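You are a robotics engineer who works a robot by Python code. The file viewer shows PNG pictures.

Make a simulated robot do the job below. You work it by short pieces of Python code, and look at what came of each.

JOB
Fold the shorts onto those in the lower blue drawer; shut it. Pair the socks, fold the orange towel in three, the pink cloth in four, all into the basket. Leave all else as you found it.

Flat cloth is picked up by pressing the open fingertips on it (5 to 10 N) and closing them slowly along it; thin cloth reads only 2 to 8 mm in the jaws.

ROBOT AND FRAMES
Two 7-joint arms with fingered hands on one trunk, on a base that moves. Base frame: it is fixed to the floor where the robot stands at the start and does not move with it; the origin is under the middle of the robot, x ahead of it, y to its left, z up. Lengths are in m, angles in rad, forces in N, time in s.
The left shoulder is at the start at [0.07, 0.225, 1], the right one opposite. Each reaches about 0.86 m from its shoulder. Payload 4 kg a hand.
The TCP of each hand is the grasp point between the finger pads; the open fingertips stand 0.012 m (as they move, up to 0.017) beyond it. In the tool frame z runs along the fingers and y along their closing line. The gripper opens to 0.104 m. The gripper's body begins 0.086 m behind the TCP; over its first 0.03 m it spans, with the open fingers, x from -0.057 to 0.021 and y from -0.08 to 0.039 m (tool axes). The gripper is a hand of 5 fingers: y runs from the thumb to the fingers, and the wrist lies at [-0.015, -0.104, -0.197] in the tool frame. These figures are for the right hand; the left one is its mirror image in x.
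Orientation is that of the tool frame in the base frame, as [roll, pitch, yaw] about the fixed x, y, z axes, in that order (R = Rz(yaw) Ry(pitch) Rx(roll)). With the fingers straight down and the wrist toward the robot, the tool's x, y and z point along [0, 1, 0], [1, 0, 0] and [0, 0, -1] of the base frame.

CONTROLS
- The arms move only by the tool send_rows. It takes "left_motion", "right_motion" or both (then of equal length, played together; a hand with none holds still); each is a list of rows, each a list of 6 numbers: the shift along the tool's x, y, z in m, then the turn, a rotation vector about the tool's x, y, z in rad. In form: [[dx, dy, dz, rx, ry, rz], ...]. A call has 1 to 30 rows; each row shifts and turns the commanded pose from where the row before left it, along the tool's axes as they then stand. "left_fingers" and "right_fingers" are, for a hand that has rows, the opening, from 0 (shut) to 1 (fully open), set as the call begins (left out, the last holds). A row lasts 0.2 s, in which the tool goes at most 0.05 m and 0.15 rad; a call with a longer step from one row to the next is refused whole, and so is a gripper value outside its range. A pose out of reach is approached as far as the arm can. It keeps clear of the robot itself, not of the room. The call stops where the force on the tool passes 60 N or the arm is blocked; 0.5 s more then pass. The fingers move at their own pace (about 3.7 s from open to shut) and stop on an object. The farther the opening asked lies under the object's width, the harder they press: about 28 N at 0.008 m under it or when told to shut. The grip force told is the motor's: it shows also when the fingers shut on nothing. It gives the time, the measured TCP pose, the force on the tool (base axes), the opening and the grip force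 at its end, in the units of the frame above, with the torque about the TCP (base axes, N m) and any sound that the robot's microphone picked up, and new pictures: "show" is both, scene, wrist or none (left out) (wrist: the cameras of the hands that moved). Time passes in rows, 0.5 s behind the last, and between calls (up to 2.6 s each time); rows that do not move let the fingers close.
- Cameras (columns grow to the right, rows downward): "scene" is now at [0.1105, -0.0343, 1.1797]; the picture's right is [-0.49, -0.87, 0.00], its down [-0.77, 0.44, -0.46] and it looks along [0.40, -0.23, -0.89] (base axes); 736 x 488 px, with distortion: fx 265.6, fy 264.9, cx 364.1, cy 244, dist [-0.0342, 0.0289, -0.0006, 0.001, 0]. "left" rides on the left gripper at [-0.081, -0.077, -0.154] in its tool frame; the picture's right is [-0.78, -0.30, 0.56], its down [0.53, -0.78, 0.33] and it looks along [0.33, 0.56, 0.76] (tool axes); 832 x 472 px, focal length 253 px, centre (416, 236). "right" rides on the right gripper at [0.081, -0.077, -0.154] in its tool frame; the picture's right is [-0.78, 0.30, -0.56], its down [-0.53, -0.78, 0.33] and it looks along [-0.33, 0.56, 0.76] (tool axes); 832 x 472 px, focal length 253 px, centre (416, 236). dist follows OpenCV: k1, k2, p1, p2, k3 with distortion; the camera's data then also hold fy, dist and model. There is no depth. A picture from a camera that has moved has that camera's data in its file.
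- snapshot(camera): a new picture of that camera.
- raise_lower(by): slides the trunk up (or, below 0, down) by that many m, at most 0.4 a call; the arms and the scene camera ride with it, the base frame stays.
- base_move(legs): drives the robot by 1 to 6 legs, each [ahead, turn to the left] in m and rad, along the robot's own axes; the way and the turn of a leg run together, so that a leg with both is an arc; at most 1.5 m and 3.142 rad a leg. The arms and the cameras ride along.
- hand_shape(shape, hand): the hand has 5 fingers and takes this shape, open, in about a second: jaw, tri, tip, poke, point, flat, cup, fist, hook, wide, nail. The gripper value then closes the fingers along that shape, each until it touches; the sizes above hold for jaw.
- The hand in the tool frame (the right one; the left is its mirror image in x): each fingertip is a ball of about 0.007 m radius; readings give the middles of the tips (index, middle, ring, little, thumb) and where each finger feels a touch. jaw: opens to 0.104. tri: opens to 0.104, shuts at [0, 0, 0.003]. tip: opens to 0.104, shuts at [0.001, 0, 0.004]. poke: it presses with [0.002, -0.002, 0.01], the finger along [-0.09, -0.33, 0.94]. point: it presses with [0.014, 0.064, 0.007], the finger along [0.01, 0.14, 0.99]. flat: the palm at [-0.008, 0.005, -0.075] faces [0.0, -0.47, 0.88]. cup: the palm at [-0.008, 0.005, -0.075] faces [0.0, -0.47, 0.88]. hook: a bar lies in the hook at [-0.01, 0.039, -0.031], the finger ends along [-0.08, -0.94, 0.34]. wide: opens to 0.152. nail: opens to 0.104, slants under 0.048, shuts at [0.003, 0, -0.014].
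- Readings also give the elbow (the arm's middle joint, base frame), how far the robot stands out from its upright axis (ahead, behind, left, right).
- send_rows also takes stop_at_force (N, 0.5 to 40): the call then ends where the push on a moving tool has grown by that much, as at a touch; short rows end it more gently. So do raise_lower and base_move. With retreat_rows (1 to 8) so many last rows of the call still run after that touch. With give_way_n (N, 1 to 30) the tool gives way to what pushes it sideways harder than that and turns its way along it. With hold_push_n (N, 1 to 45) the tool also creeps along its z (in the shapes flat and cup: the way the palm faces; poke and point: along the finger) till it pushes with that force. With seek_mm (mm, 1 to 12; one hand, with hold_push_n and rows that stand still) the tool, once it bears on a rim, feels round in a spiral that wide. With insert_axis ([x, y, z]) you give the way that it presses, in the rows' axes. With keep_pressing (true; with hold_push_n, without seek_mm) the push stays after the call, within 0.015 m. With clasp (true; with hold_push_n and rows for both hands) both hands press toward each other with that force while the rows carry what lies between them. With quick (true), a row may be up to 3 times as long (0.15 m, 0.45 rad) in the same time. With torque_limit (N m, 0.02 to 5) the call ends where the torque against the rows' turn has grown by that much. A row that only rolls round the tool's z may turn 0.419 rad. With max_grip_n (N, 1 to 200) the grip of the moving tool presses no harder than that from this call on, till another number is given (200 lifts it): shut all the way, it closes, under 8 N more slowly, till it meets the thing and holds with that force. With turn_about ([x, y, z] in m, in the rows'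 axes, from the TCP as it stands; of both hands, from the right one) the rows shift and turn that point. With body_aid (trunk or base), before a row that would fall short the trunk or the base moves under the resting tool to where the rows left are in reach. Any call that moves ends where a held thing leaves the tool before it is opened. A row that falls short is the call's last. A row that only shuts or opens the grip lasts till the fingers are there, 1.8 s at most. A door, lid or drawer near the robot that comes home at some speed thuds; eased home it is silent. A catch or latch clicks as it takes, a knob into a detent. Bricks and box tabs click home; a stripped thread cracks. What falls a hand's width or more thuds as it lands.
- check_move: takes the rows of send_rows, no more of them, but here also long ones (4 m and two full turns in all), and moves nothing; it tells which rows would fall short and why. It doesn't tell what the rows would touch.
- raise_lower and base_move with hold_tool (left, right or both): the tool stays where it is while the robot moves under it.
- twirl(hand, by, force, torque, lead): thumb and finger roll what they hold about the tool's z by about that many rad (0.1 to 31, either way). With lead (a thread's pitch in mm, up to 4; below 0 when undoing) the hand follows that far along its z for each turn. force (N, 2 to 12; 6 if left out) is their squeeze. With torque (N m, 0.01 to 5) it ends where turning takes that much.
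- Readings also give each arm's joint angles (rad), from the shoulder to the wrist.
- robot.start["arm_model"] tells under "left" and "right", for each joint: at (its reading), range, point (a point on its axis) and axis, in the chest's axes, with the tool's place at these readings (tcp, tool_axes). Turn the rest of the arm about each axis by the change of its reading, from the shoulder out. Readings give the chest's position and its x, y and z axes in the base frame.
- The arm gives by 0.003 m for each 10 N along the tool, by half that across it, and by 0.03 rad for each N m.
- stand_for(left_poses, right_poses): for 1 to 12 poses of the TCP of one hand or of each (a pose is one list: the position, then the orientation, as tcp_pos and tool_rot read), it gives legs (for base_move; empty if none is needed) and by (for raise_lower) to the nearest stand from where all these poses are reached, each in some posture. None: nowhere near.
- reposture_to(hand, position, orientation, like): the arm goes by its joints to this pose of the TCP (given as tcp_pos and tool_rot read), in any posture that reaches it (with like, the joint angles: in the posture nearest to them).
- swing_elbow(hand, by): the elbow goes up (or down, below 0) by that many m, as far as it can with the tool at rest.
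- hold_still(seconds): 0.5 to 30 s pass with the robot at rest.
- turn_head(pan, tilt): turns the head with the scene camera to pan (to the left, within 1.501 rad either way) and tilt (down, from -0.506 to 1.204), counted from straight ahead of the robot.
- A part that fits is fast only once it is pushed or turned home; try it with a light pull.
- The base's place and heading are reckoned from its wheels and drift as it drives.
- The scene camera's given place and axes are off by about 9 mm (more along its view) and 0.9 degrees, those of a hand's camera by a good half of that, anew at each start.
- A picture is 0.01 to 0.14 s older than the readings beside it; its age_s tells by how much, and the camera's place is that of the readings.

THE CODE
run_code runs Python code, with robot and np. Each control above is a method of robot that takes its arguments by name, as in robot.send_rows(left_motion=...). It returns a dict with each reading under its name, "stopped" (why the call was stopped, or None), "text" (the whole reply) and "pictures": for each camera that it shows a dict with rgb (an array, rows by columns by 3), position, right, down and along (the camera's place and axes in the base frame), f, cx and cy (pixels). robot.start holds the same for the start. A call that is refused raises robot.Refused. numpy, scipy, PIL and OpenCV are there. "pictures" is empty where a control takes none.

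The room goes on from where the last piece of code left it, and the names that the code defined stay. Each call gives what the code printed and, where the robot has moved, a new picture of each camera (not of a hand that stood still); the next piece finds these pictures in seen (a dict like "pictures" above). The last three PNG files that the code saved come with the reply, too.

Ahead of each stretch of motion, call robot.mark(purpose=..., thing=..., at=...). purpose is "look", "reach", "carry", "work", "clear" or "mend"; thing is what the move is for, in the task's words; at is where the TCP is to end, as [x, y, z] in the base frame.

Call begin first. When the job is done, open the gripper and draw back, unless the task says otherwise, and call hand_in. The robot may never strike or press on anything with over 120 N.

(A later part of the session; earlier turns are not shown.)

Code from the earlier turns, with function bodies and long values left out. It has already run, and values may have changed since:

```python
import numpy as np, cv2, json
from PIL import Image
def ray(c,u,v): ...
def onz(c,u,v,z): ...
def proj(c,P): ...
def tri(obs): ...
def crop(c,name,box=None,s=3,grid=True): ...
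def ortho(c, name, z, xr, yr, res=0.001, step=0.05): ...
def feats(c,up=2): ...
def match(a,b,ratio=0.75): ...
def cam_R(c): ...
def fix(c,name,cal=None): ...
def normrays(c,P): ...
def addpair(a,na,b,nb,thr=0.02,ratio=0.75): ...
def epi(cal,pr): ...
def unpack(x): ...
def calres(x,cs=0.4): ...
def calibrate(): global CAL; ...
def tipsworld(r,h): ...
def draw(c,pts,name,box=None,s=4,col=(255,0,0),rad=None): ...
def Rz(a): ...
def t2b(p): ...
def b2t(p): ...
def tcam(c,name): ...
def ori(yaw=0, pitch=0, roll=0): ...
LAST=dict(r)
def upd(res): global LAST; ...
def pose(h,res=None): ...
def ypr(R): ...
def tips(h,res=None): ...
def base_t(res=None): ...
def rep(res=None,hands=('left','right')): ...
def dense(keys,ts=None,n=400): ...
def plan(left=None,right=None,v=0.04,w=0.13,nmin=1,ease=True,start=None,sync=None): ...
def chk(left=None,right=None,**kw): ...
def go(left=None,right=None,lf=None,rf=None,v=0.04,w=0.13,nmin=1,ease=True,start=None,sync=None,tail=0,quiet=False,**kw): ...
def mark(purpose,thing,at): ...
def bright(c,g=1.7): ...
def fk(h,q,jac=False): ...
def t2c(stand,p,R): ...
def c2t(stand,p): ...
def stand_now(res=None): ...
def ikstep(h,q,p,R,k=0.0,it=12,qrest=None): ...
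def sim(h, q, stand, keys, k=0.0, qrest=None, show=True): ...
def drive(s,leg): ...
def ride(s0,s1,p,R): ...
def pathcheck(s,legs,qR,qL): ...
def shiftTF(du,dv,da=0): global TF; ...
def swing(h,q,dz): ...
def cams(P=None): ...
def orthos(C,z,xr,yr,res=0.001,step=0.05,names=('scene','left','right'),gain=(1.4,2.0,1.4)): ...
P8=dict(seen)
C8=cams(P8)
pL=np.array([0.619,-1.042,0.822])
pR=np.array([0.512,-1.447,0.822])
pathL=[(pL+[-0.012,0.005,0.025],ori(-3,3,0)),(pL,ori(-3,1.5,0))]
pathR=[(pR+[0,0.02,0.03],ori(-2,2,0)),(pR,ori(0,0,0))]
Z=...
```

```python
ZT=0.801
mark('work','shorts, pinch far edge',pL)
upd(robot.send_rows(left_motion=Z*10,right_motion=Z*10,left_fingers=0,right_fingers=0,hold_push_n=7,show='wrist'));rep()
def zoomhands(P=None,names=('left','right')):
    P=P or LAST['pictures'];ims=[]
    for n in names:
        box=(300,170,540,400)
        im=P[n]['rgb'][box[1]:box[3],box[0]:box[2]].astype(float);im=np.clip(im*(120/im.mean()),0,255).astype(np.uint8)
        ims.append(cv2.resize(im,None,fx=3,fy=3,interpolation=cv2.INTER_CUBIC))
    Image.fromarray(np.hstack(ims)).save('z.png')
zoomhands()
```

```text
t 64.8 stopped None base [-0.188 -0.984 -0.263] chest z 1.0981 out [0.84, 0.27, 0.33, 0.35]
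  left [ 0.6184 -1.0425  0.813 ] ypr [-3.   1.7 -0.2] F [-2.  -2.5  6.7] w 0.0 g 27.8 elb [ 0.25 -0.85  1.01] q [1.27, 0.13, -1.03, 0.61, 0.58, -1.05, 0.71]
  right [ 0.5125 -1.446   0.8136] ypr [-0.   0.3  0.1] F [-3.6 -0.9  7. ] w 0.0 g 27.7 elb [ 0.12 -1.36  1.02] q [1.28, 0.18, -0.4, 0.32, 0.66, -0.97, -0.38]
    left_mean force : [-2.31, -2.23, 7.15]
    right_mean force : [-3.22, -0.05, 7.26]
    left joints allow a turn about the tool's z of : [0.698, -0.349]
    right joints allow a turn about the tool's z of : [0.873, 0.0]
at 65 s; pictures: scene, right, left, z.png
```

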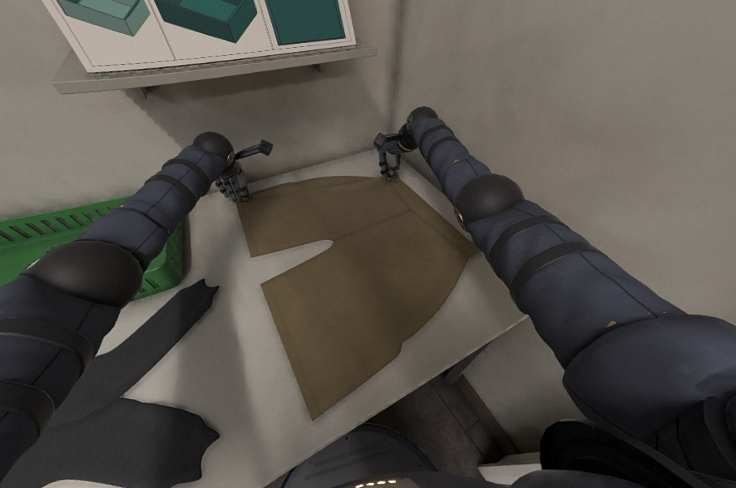

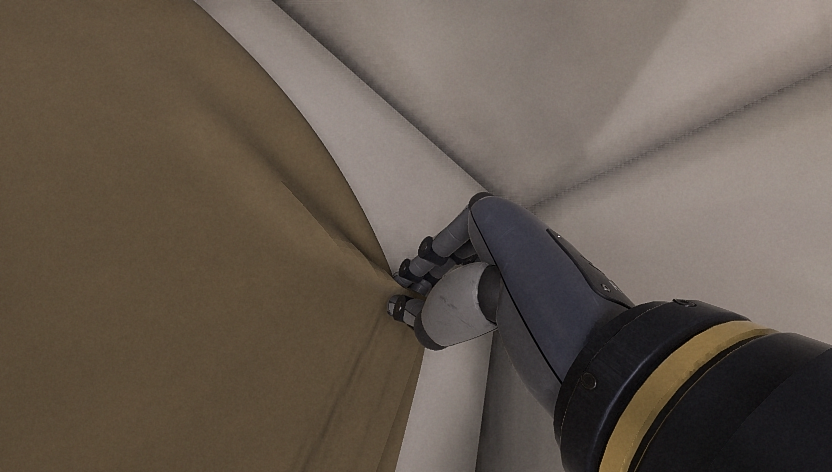

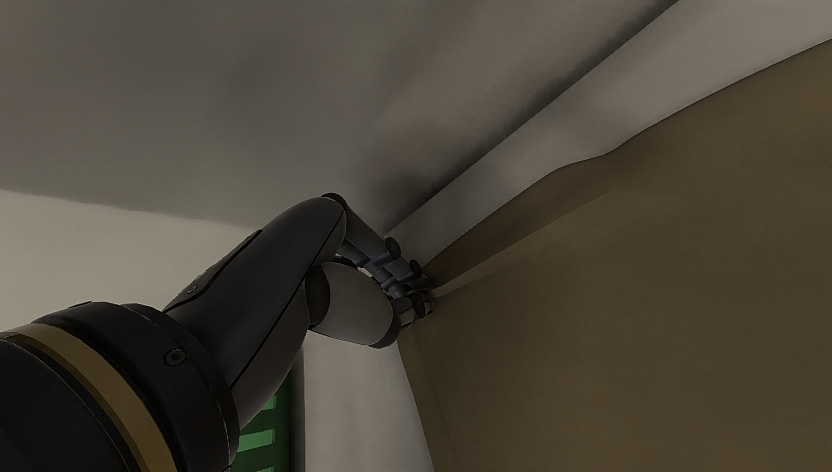

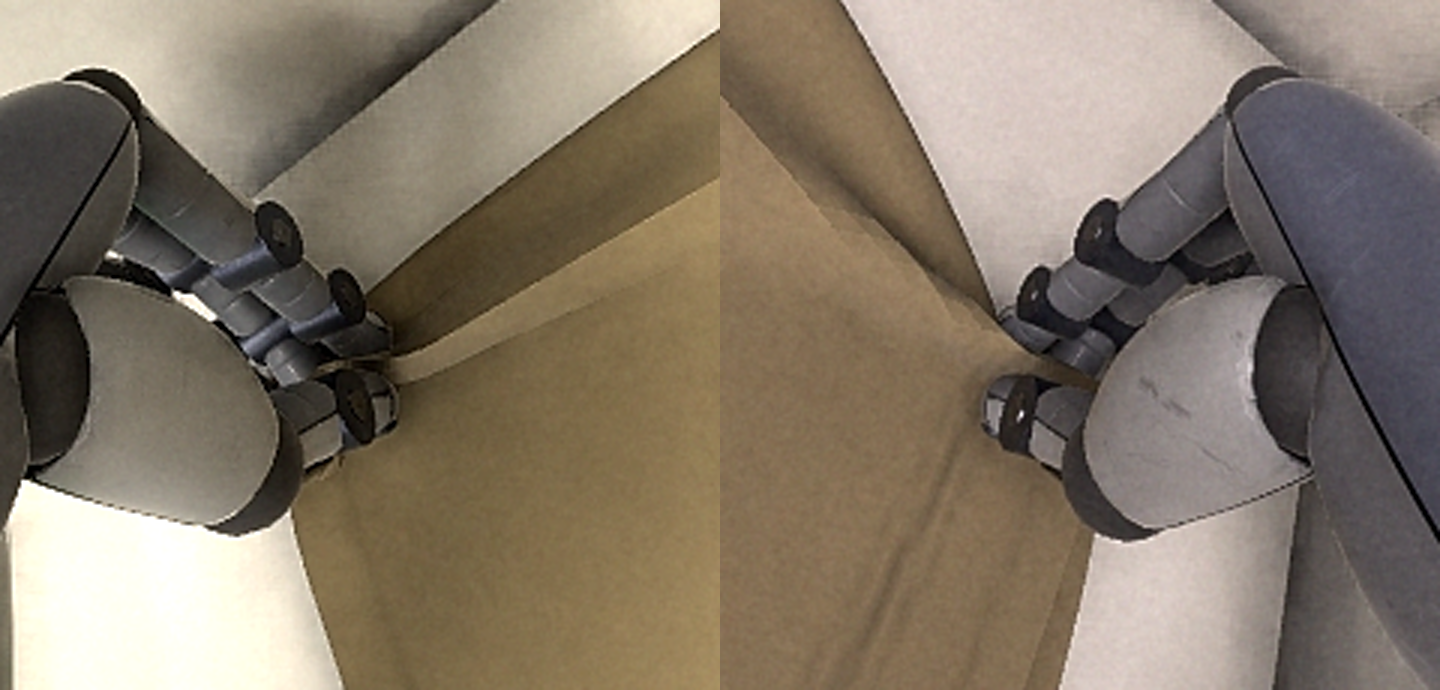

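```python
mark('work','shorts, fold far leg onto near leg',[0.11,-1.042,0.84])
mL=(np.array([0.46,-1.052,0.95]),ori(-3,18,0));mR=(np.array([0.455,-1.446,0.875]),ori(0,14,0))
pathL=[([0.60,-1.044,0.845],ori(-3,4,0)),([0.545,-1.048,0.895],ori(-3,10,0)),mL]
pathR=[([0.502,-1.446,0.832],ori(0,2,0)),([0.48,-1.446,0.855],ori(0,8,0)),mR]
if chk(left=pathL,right=pathR,v=0.025):
    go(left=pathL,right=pathR,v=0.025,show='wrist')
sn=stand_now()
for leg in ([-0.2,0],[-0.2,-0.08]):
    sC=drive(sn,leg);print(leg,np.round(sC,2),np.round(ride(sn,sC,*pose('left'))[0],3),np.round(ride(sn,sC,*pose('right'))[0],3),'Relb',np.round(c2t(sC,fk('right',LAST['right_joint angles'])[2][3]),2))
```

```text
10 rows; every row is in reach
t 67.4 stopped None base [-0.188 -0.984 -0.263] chest z 1.0978 out [0.77, 0.27, 0.42, 0.43]
  left [ 0.4618 -1.0518  0.9449] ypr [-3.1 17.8  0.3] F [ 0.3 -0.6 -1. ] w 0.0 g 27.7 elb [ 0.25 -0.74  0.99] q [1.18, 0.44, -1.06, 1.78, 0.33, -1.66, 1.16]
  right [ 0.4556 -1.4463  0.8686] ypr [-0.  13.6  0. ] F [-4.6  1.2 -1.4] w 0.0 g 28.0 elb [ 0.02 -1.42  0.92] q [0.87, 0.43, -0.3, 1.25, 0.67, -1.14, -0.12]
    left joints allow a turn about the tool's z of : [3.84, -1.92]
    right joints allow a turn about the tool's z of : [2.094, -1.047]
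[-0.2, 0] [-0.38 -0.93 -0.26  1.1 ] [ 0.269 -1.     0.945] [ 0.263 -1.394  0.869] Relb [-0.17 -1.36  0.92]
[-0.2, -0.08] [-0.38 -0.92 -0.34  1.1 ] [ 0.263 -1.044  0.945] [ 0.226 -1.437  0.869] Relb [-0.2  -1.37  0.92]
at 68 s; pictures: scene, right, left
```

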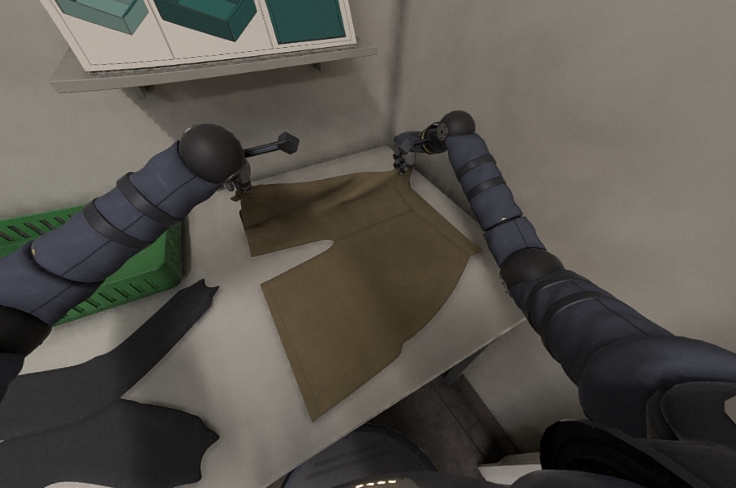

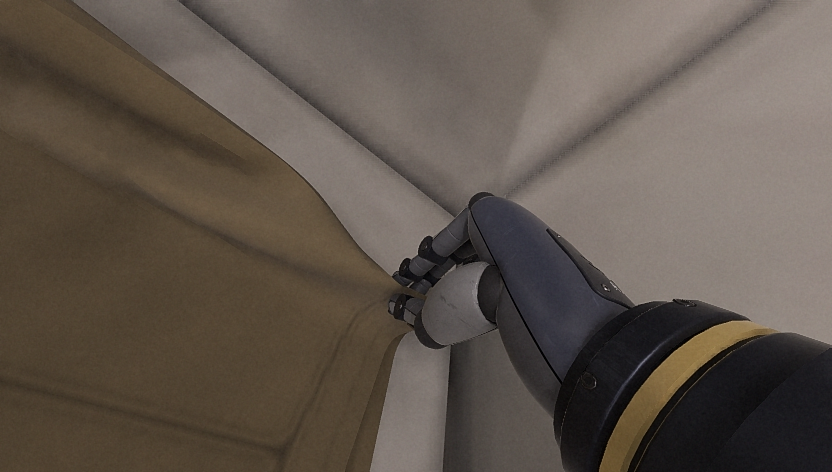

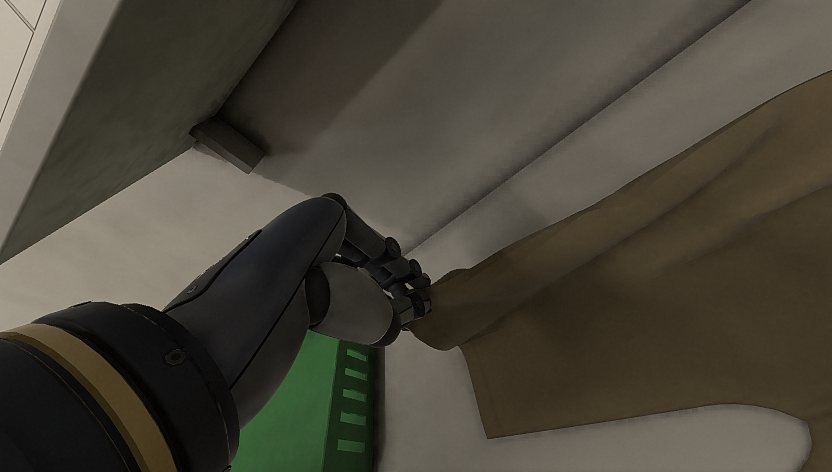

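```python
P9=dict(seen)
upd(robot.base_move(legs=[[-0.19,-0.08]]));rep()
```

```text
t 69.7 stopped None base [-0.362 -0.937 -0.344] chest z 1.0978 out [0.78, 0.27, 0.42, 0.43]
  left [ 0.2754 -1.0491  0.9445] ypr [-7.6 17.7  0.3] F [-0.8 -0.8 -0.9] w 0.0 g 27.9 elb [ 0.09 -0.73  0.99] q [1.18, 0.44, -1.06, 1.78, 0.33, -1.66, 1.16]
  right [ 0.2371 -1.4419  0.8682] ypr [-4.6 13.6  0. ] F [-1.7 -0.6 -0.6] w 0.0 g 27.7 elb [-0.19 -1.38  0.92] q [0.87, 0.43, -0.3, 1.25, 0.67, -1.14, -0.12]
at 70 s; pictures: scene, right, left
```

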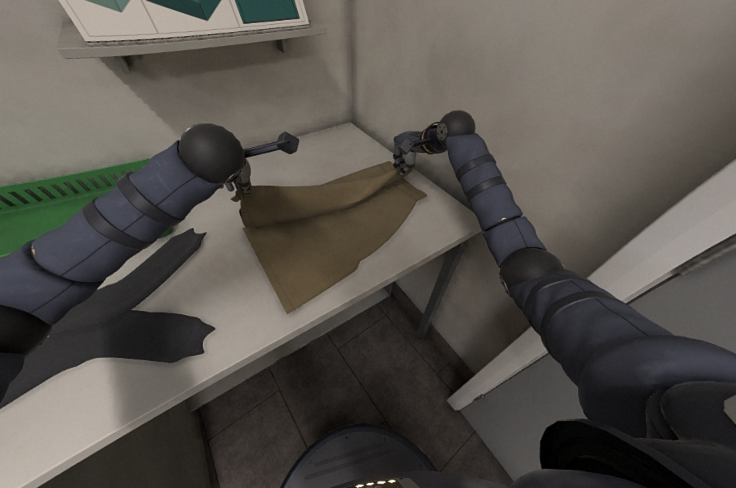

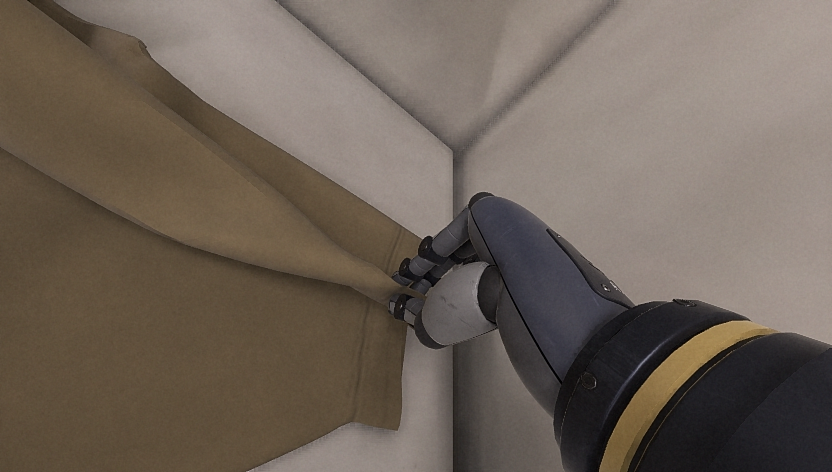

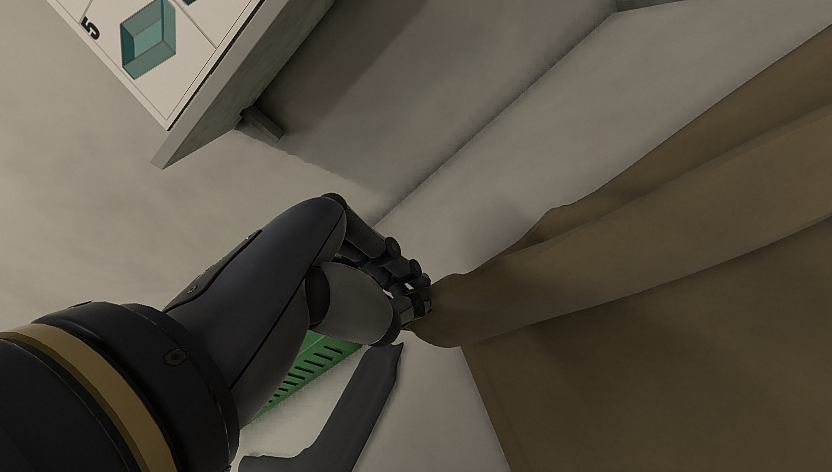

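```python
P10=dict(seen);C10=cams(P10)
crop(bright(P10['scene'],1.9),'a.png',(210,110,450,330),s=5)
crop(bright(P10['left'],2.4),'b.png',(380,0,832,472),s=2.5)
ortho(bright(C10['right'],1.5),'c.png',0.805,(-0.05,0.6),(-1.62,-0.95),res=0.0007)
print('near hem',onz(C10['scene'],287,313,0.804),'near waist',onz(C10['right'],399,430,0.808),'near inner',onz(C10['scene'],243,227,0.803))
```

```text
near hem [ 0.0349804  -1.01363549  0.804     ] near waist [ 0.15923715 -1.48893664  0.808     ] near inner [ 0.31821493 -1.01228243  0.803     ]
at 70 s; pictures: a.png, b.png, c.png
```

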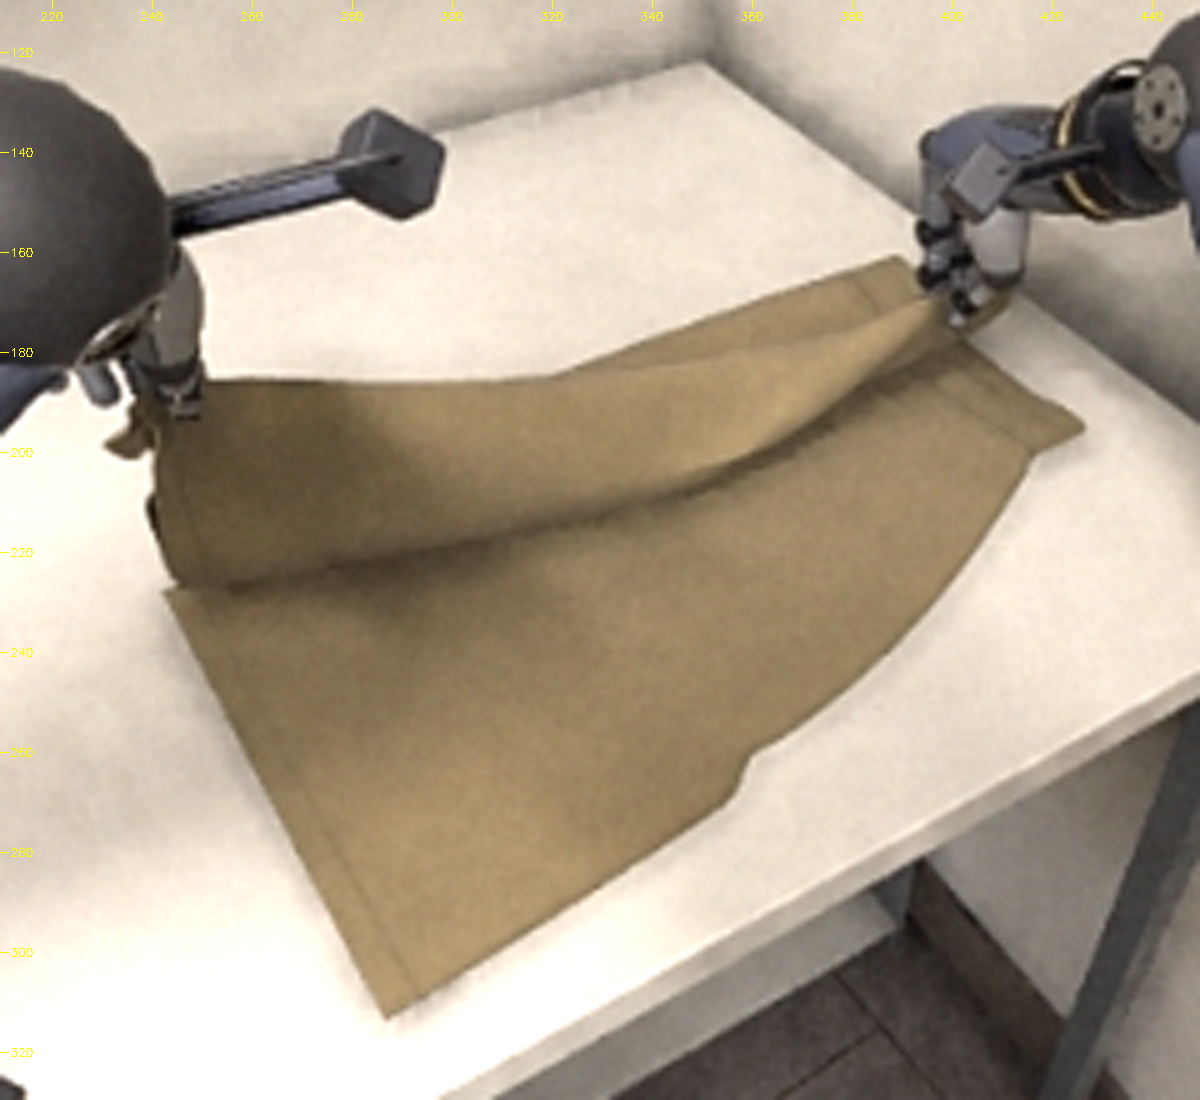

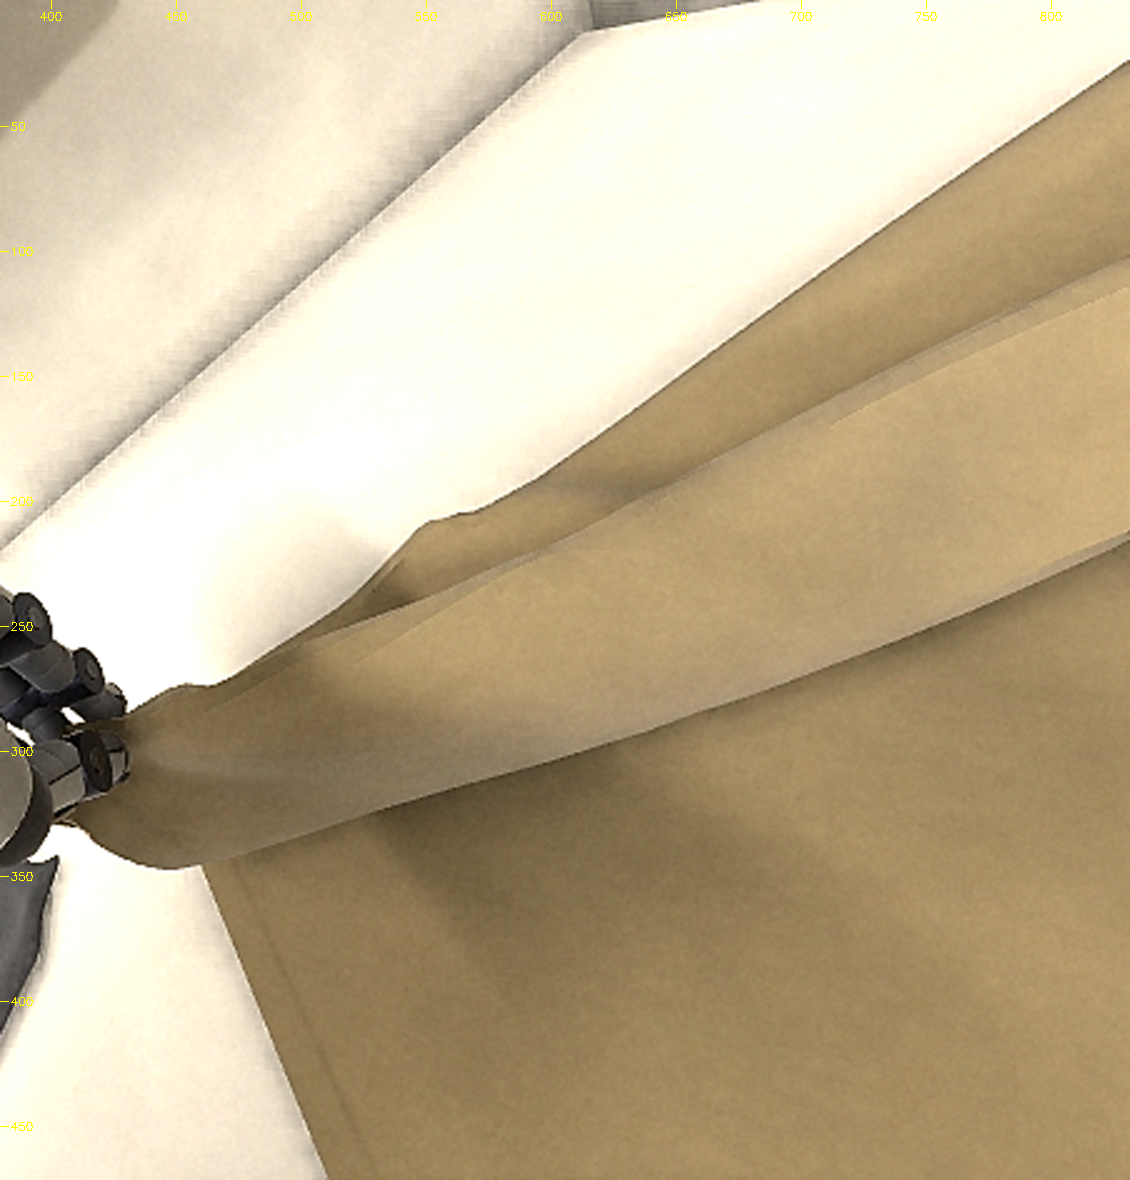

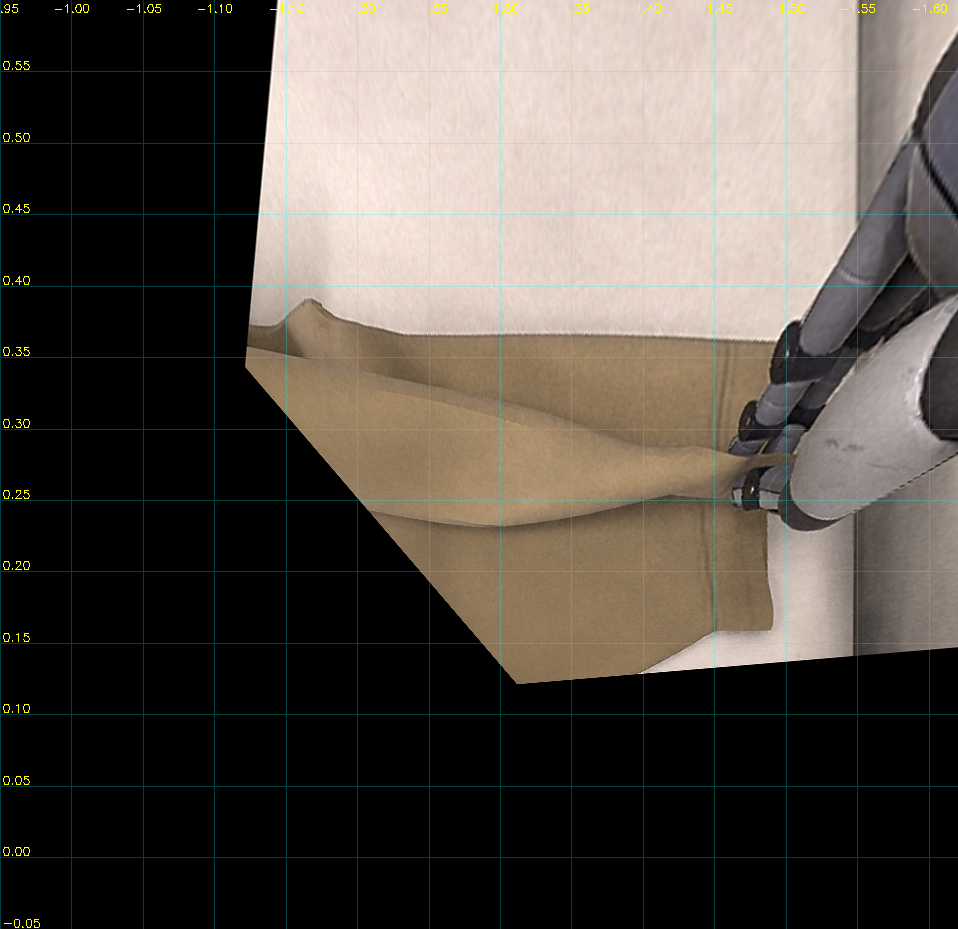

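```python
eL=(np.array([0.100,-1.046,0.832]),ori(-5,40,0));eR=(np.array([0.203,-1.450,0.830]),ori(0,40,0))
pathL=[([0.17,-1.046,0.915],ori(-6,30,0)),eL]
pathR=[([0.222,-1.447,0.856],ori(-2,28,0)),eR]
o=sim('right',LAST['right_joint angles'],stand_now(),[pose('right')]+pathR);o=sim('left',LAST['left_joint angles'],stand_now(),[pose('left')]+pathL)
if chk(left=pathL,right=pathR,v=0.03):
    go(left=pathL,right=pathR,v=0.03,show='wrist')
```

```text
right end q [0.45, 0.52, -0.14, 1.46, 1.07, -0.57, -0.51] elbow [-0.29 -1.37  0.85] max err 0.0 0.0 elbow v [-1.38 -1.37] zmin 0.85
left end q [0.67, 0.35, -1.42, 2.15, -0.68, -1.92, 1.37] elbow [-0.   -0.73  0.85] max err 0.0 0.0 elbow v [-0.73 -0.72] zmin 0.85
9 rows; every row is in reach
t 71.9 stopped stopped in row 7 (right hand): the arm was blocked; the commanded pose is now the measured one base [-0.362 -0.937 -0.344] chest z 1.0975 out [0.75, 0.27, 0.41, 0.44]
  left [ 0.1589 -1.0448  0.9067] ypr [-5.8 31.2 -0.3] F [-0.9  0.7 -1.6] w 0.0 g 28.0 elb [ 0.07 -0.73  0.94] q [1.02, 0.41, -1.3, 2.16, -0.11, -1.94, 1.4]
  right [ 0.2202 -1.4456  0.8533] ypr [-1.7 29.2 -0.1] F [-0.7 -1.9 -0.5] w 0.0 g 28.1 elb [-0.25 -1.37  0.87] q [0.62, 0.49, -0.19, 1.41, 0.82, -0.84, -0.27]
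    left joints allow a turn about the tool's z of : [5.061, -0.698]
    right joints allow a turn about the tool's z of : [2.967, -1.571]
    the right forearm leant on something, up to 21 N : 
    stops so far : 1
    stopped in row 7 (right hand) : the arm was blocked; the commanded pose is now the measured one
at 72 s; pictures: scene, right, left
```

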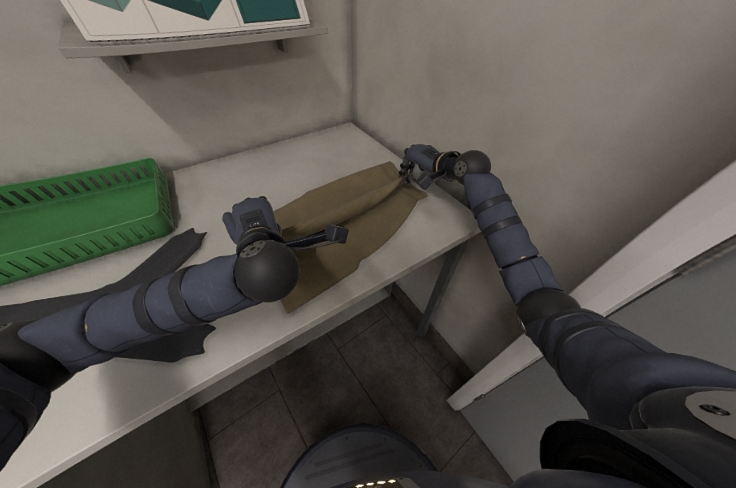

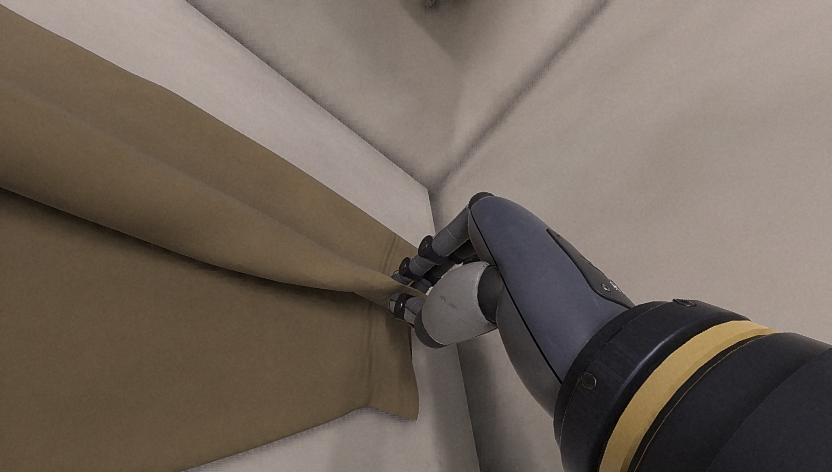

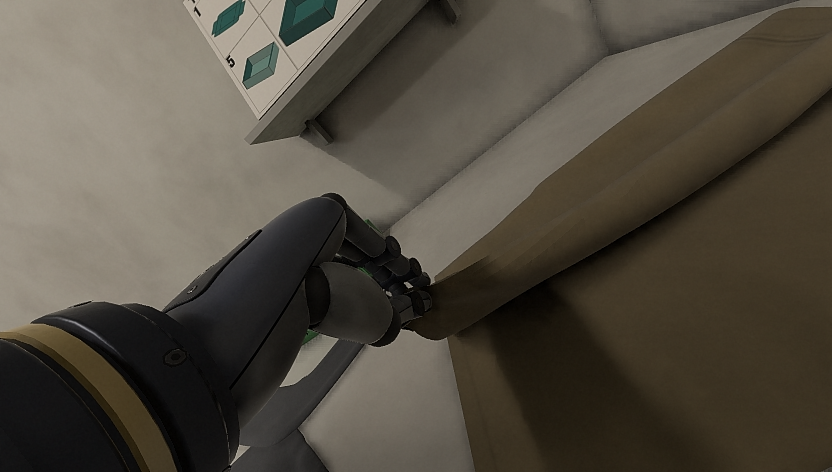

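```python
sn=stand_now()
def holdsim(h,q,s0,s1,n=8):
    P,R,_=fk(h,q);p=c2t(s0,P);R=Rz(s0[2])@R
    for f in np.linspace(0,1,n+1)[1:]:
        q=ikstep(h,q,*t2c(s0+(s1-s0)*f,p,R))[0]
    return q
for dz,swR,swL in ((0,-0.04,0),(0,-0.04,0.04),(0.08,-0.04,0),(0.08,-0.06,0.0)):
    s1=sn+[0,0,0,dz];print('--',dz,swR,swL)
    qR=swing('right',holdsim('right',LAST['right_joint angles'],sn,s1),swR);qL=swing('left',holdsim('left',LAST['left_joint angles'],sn,s1),swL)
    eL=(np.array([0.100,-1.046,0.832]),ori(-15,40,0));eR=(np.array([0.203,-1.450,0.830]),ori(-10,40,0))
    o=sim('right',qR,s1,[pose('right'),eR]);o=sim('left',qL,s1,[pose('left'),eL])
```

```text
-- 0 -0.04 0
right end q [0.42, 0.11, 0.23, 1.55, 0.63, -0.77, -0.58] elbow [-0.24 -1.26  0.81] max err 0.0 0.0 elbow v [-1.3  -1.26] zmin 0.81
left end q [0.88, 0.48, -1.63, 2.23, -0.5, -1.83, 1.54] elbow [ 0.04 -0.7   0.9 ] max err 0.0 0.0 elbow v [-0.73 -0.7 ] zmin 0.9
-- 0 -0.04 0.04
right end q [0.42, 0.11, 0.23, 1.55, 0.63, -0.77, -0.58] elbow [-0.24 -1.26  0.81] max err 0.0 0.0 elbow v [-1.3  -1.26] zmin 0.81
left end q [1.04, 0.46, -1.78, 2.23, -0.4, -1.9, 1.69] elbow [ 0.07 -0.72  0.94] max err 0.0 0.0 elbow v [-0.73 -0.72] zmin 0.94
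-- 0.08 -0.04 0
right end q [0.36, 0.11, 0.22, 1.37, 0.83, -0.58, -0.81] elbow [-0.26 -1.26  0.88] max err 0.0 0.0 elbow v [-1.29 -1.26] zmin 0.88
left end q [0.76, 0.48, -1.7, 2.04, -0.63, -1.71, 1.69] elbow [ 0.02 -0.69  0.96] max err 0.0 0.0 elbow v [-0.71 -0.69] zmin 0.96
-- 0.08 -0.06 0.0
right end q [0.36, 0.11, 0.22, 1.37, 0.83, -0.58, -0.81] elbow [-0.26 -1.26  0.88] max err 0.0 0.0 elbow v [-1.29 -1.26] zmin 0.88
left end q [0.76, 0.48, -1.7, 2.04, -0.63, -1.71, 1.69] elbow [ 0.02 -0.69  0.96] max err 0.0 0.0 elbow v [-0.71 -0.69] zmin 0.96
at 72 s; pictures: none, as the robot has not moved
```

```python
mark('mend','shorts, clear the right elbow',pose('right')[0])
upd(robot.swing_elbow(hand='right',by=-0.035))
upd(robot.raise_lower(by=0.08,hold_tool='both'));rep()
mark('work','shorts, fold far leg onto near leg',eL[0])
o=sim('right',LAST['right_joint angles'],stand_now(),[pose('right'),eR]);o=sim('left',LAST['left_joint angles'],stand_now(),[pose('left'),eL])
if min(x[3][1] for x in sim('right',LAST['right_joint angles'],stand_now(),[pose('right'),eR],show=False))>-1.335 and chk(left=[eL],right=[eR],v=0.025):
    go(left=[eL],right=[eR],v=0.025,show='wrist')
```

```text
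t 75.8 stopped None base [-0.362 -0.937 -0.344] chest z 1.1772 out [0.75, 0.27, 0.41, 0.42]
  left [ 0.159  -1.0455  0.9082] ypr [-5.7 31.7 -0.4] F [-0.4 -0.8 -1.8] w 0.0 g 28.2 elb [ 0.05 -0.71  0.99] q [0.92, 0.44, -1.44, 2.07, -0.24, -1.81, 1.54]
  right [ 0.2197 -1.4472  0.8535] ypr [-1.8 29.1 -0.1] F [-1.2  1.8 -1. ] w 0.0 g 28.4 elb [-0.23 -1.31  0.91] q [0.54, 0.25, 0.08, 1.28, 0.78, -0.82, -0.63]
    stops so far : 1
right end q [0.35, 0.18, 0.14, 1.37, 0.83, -0.52, -0.71] elbow [-0.27 -1.27  0.88] max err 0.0 0.0 elbow v [-1.31 -1.27] zmin 0.88
left end q [0.77, 0.48, -1.72, 2.04, -0.62, -1.72, 1.7] elbow [ 0.02 -0.69  0.96] max err 0.0 0.0 elbow v [-0.71 -0.69] zmin 0.96
6 rows; every row is in reach
t 78.5 stopped None base [-0.362 -0.937 -0.344] chest z 1.1768 out [0.73, 0.27, 0.42, 0.4]
  left [ 0.1    -1.0451  0.8326] ypr [-14.5  39.7  -0.4] F [ 1.2 -1.4 -1.5] w 0.0 g 28.4 elb [ 0.02 -0.69  0.96] q [0.78, 0.47, -1.7, 2.04, -0.61, -1.71, 1.7]
  right [ 0.2029 -1.4495  0.8301] ypr [-9.9 40.2 -0.1] F [-3.5  1.2  1.1] w 0.0 g 27.6 elb [-0.28 -1.29  0.88] q [0.36, 0.23, 0.08, 1.35, 0.85, -0.48, -0.66]
    left joints allow a turn about the tool's z of : [2.269, -1.396]
    right joints allow a turn about the tool's z of : [0.349, -2.967]
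    stops so far : 1
at 79 s; pictures: scene, right, left
```

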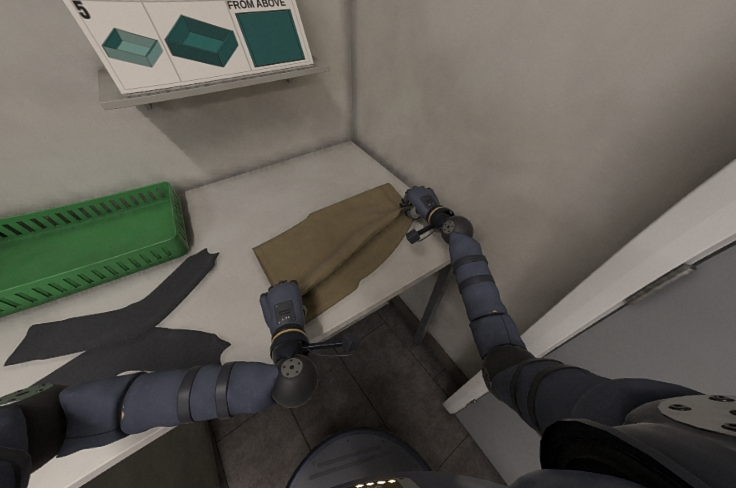

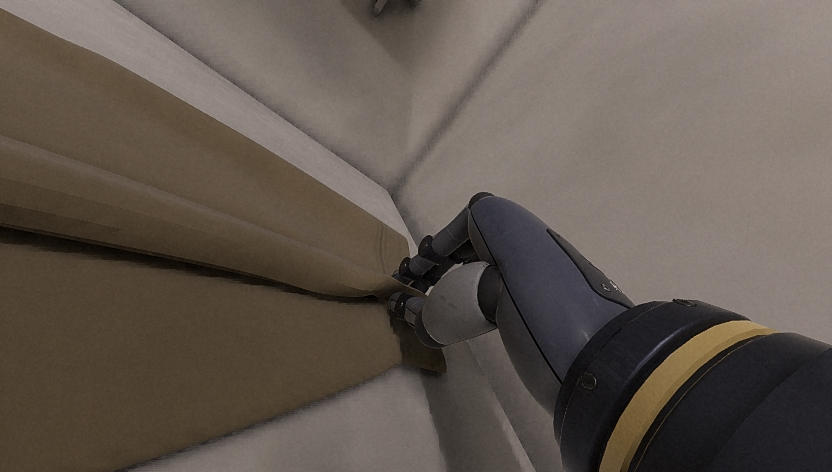

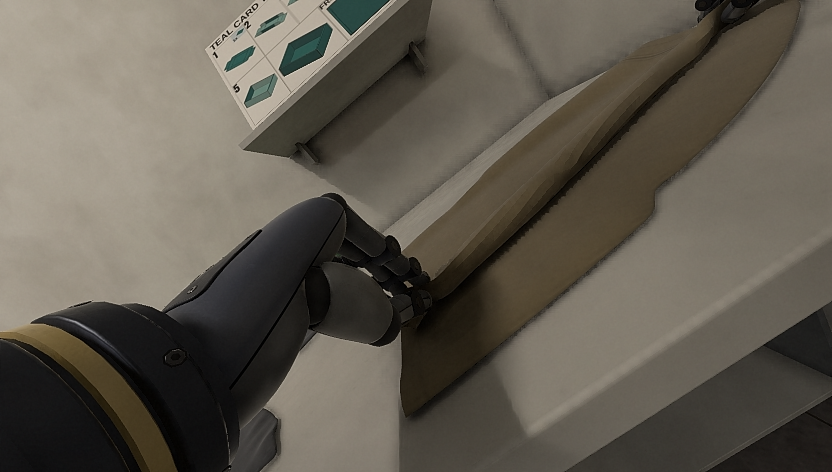

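```python
P11=dict(seen);C11=cams(P11)
orthos(C11,0.808,(-0.05,0.5),(-1.6,-0.92),res=0.0006,gain=(1.7,2.2,1.9))
```

```text
at 79 s; pictures: a.png, b.png, c.png
```

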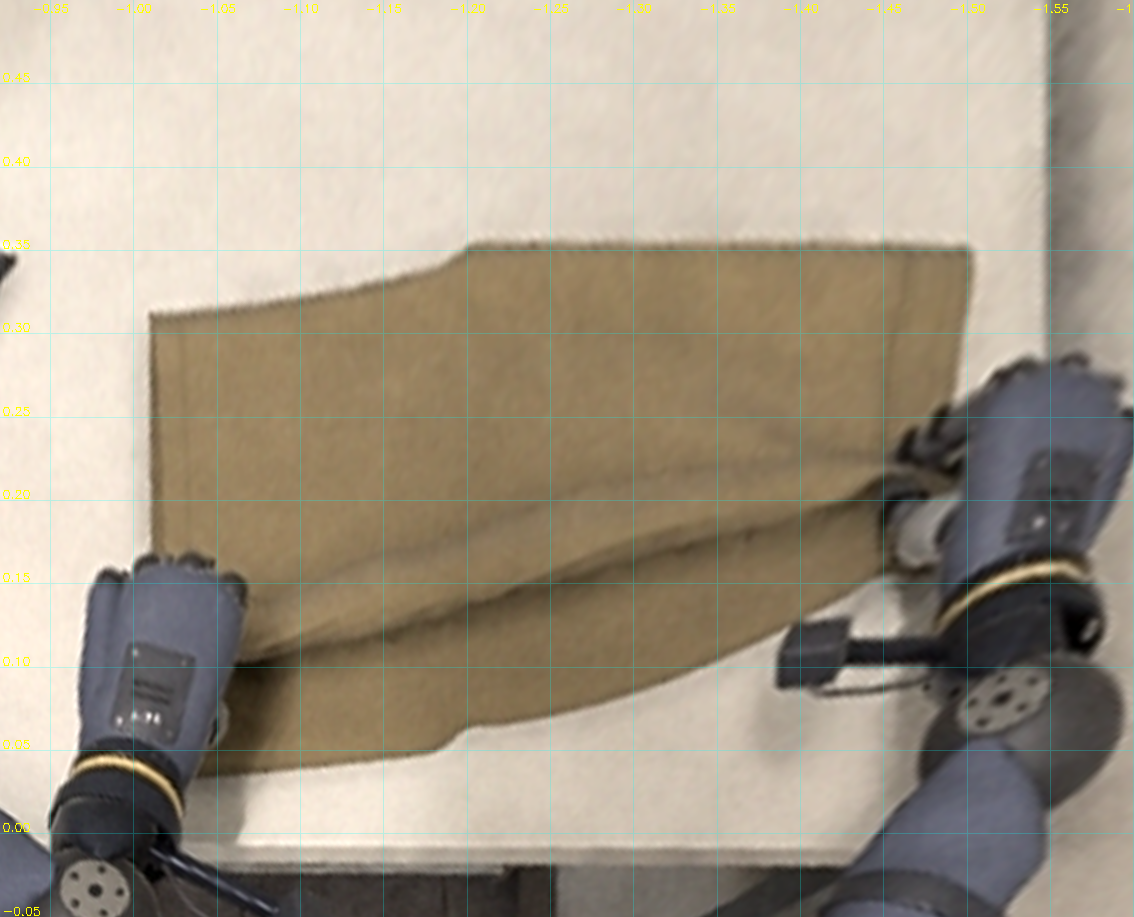

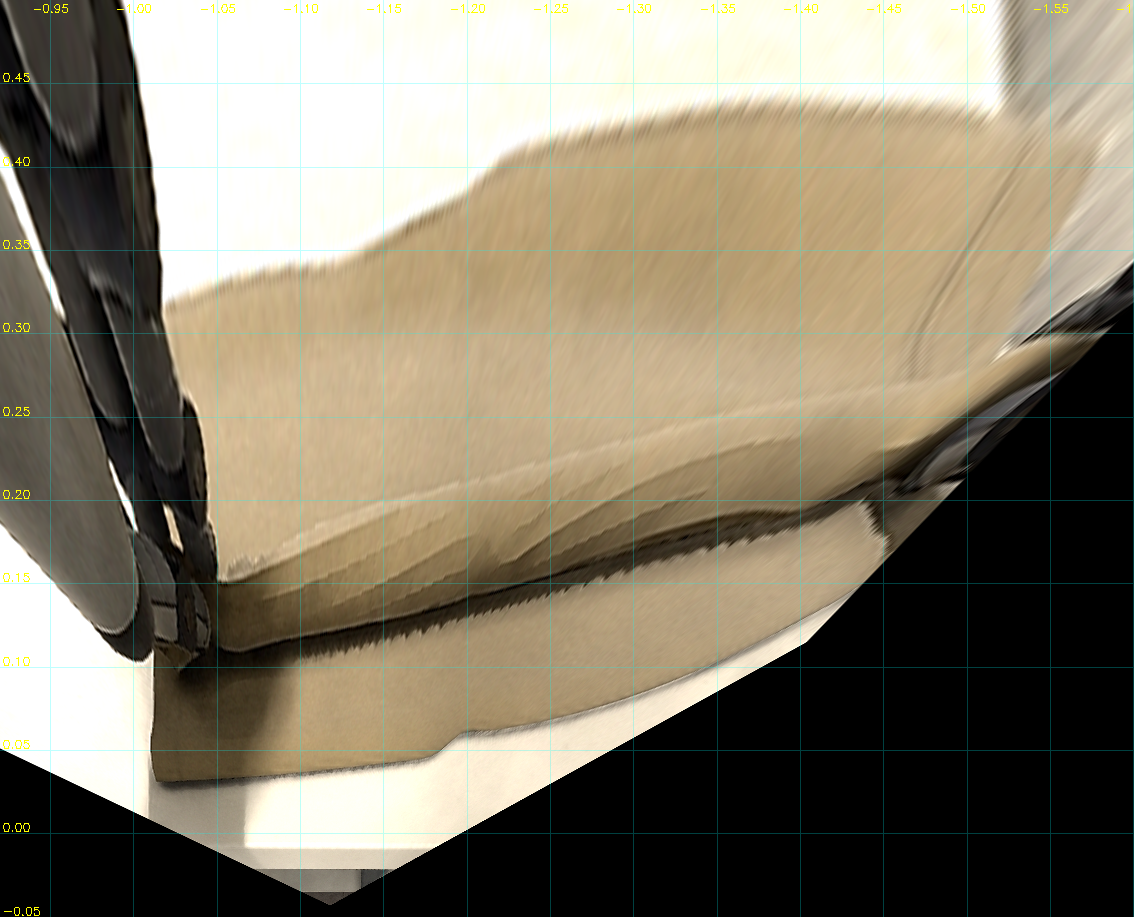

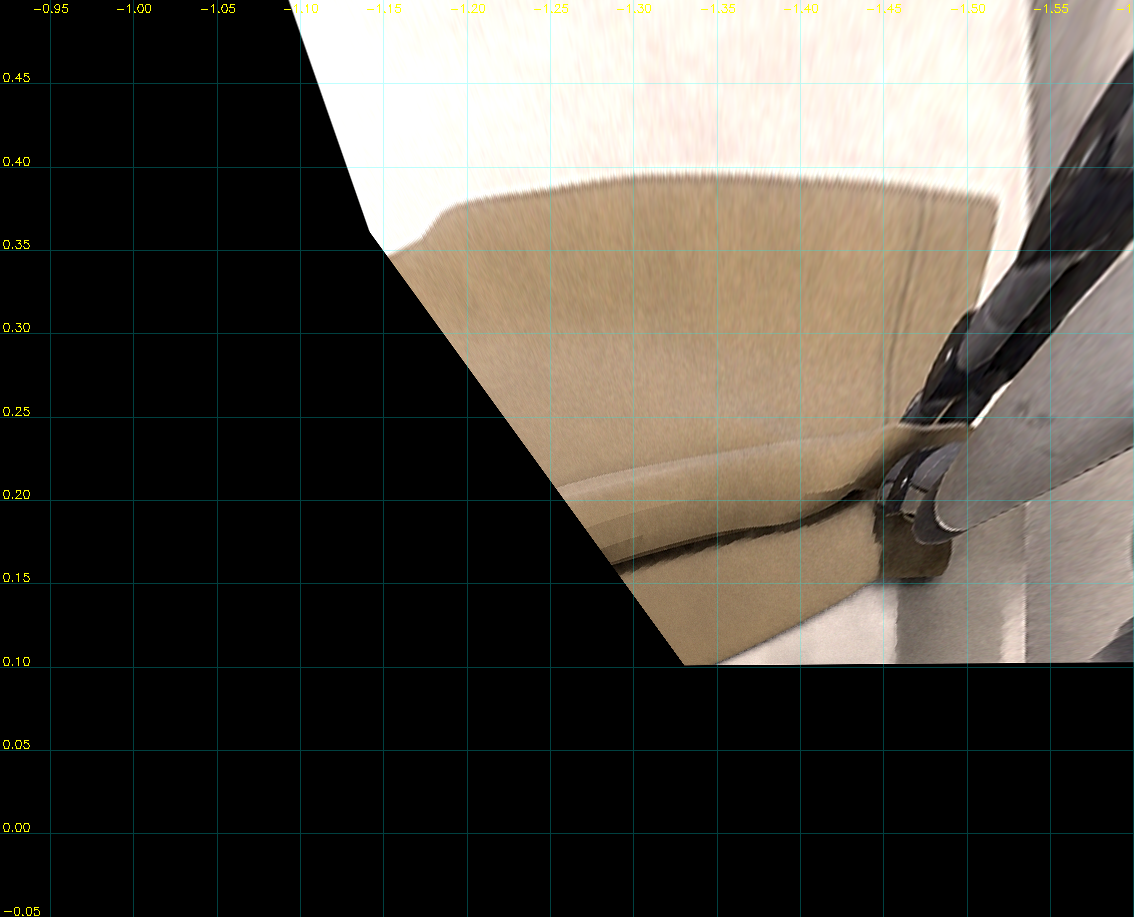

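```python
pl,Rl=pose('left');pr,Rr=pose('right')
pathL=[(pl+[-0.03,0.003,0.002],Rl),(pl+[-0.075,0.01,0.008],Rl),(pl+[-0.085,0.03,0.08],ori(-22,30,0))]
pathR=[(pr+[-0.025,0.003,0.002],Rr),(pr+[-0.06,0.012,0.008],ori(-14,35,0)),(pr+[-0.06,0.04,0.08],ori(-22,25,0))]
o=sim('right',LAST['right_joint angles'],stand_now(),[pose('right')]+pathR);o2=sim('left',LAST['left_joint angles'],stand_now(),[pose('left')]+pathL)
mark('clear','shorts',pathL[-1][0])
if min(x[3][1] for x in o)>-1.335 and chk(left=pathL,right=pathR,v=0.02):
    upd(robot.send_rows(left_motion=Z*2,right_motion=Z*2,left_fingers=0.3,right_fingers=0.3))
    go(left=pathL,right=pathR,v=0.02,show='wrist')
```

```text
right end q [0.36, -0.03, 0.2, 1.87, 0.08, -1.15, -0.19] elbow [-0.24 -1.21  0.87] max err 0.0 0.0 elbow v [-1.29 -1.21] zmin 0.86
left end q [0.79, 0.5, -1.65, 2.5, -0.45, -1.94, 1.44] elbow [ 0.03 -0.69  0.97] max err 0.0 0.0 elbow v [-0.71 -0.69] zmin 0.93
10 rows; every row is in reach
t 82.2 stopped None base [-0.362 -0.937 -0.344] chest z 1.1775 out [0.68, 0.27, 0.43, 0.36]
  left [ 0.0148 -1.0149  0.9134] ypr [-22.1  29.8  -0.1] F [-0.3 -0.7 -1.4] w 0.0328 g 0.1 elb [-0.04 -0.67  0.92] q [0.5, 0.49, -1.39, 2.49, -0.58, -1.8, 1.19]
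  right [ 0.1427 -1.4093  0.9104] ypr [-21.9  25.   -0.1] F [-2.3 -0.2 -1.9] w 0.0318 g 0.1 elb [-0.28 -1.28  0.88] q [0.34, 0.23, -0.0, 1.86, 0.15, -1.11, 0.11]
    left joints allow a turn about the tool's z of : [0.0, -1.047]
    right joints allow a turn about the tool's z of : [0.698, -3.665]
    stops so far : 1
at 82 s; pictures: scene, right, left
```

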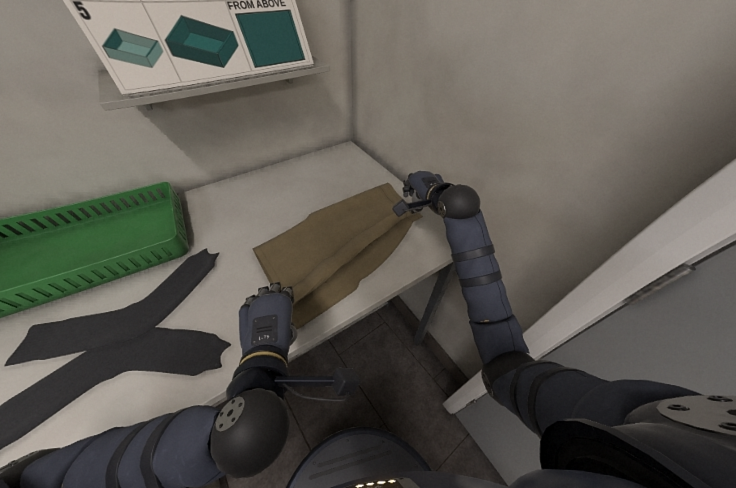

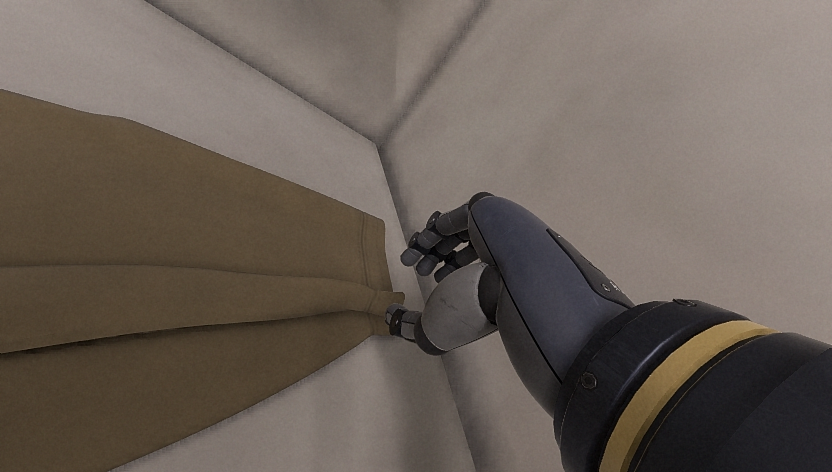

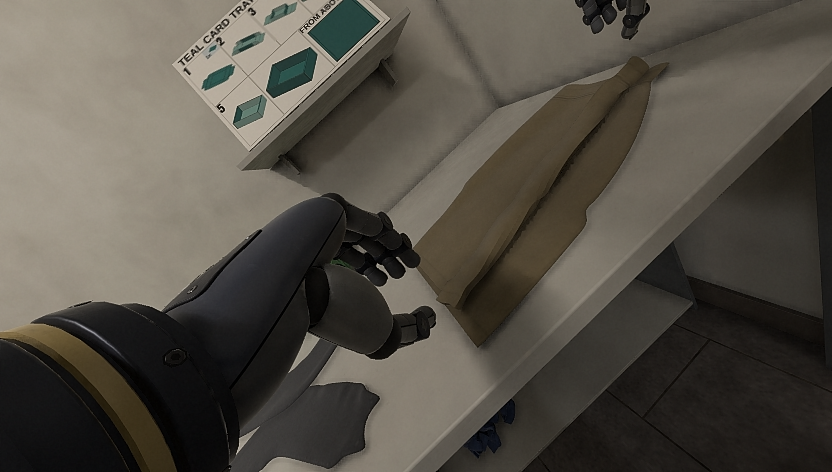

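```python
P12=dict(seen);C12=cams(P12)
ortho(bright(C12['scene'],1.8),'a.png',0.815,(-0.05,0.45),(-1.6,-0.92),res=0.0006)
crop(bright(P12['left'],2.2),'b.png',(400,40,700,360),s=4)
ortho(bright(C12['right'],1.8),'c.png',0.818,(-0.05,0.45),(-1.6,-0.92),res=0.0006)
```

```text
at 82 s; pictures: a.png, b.png, c.png
```

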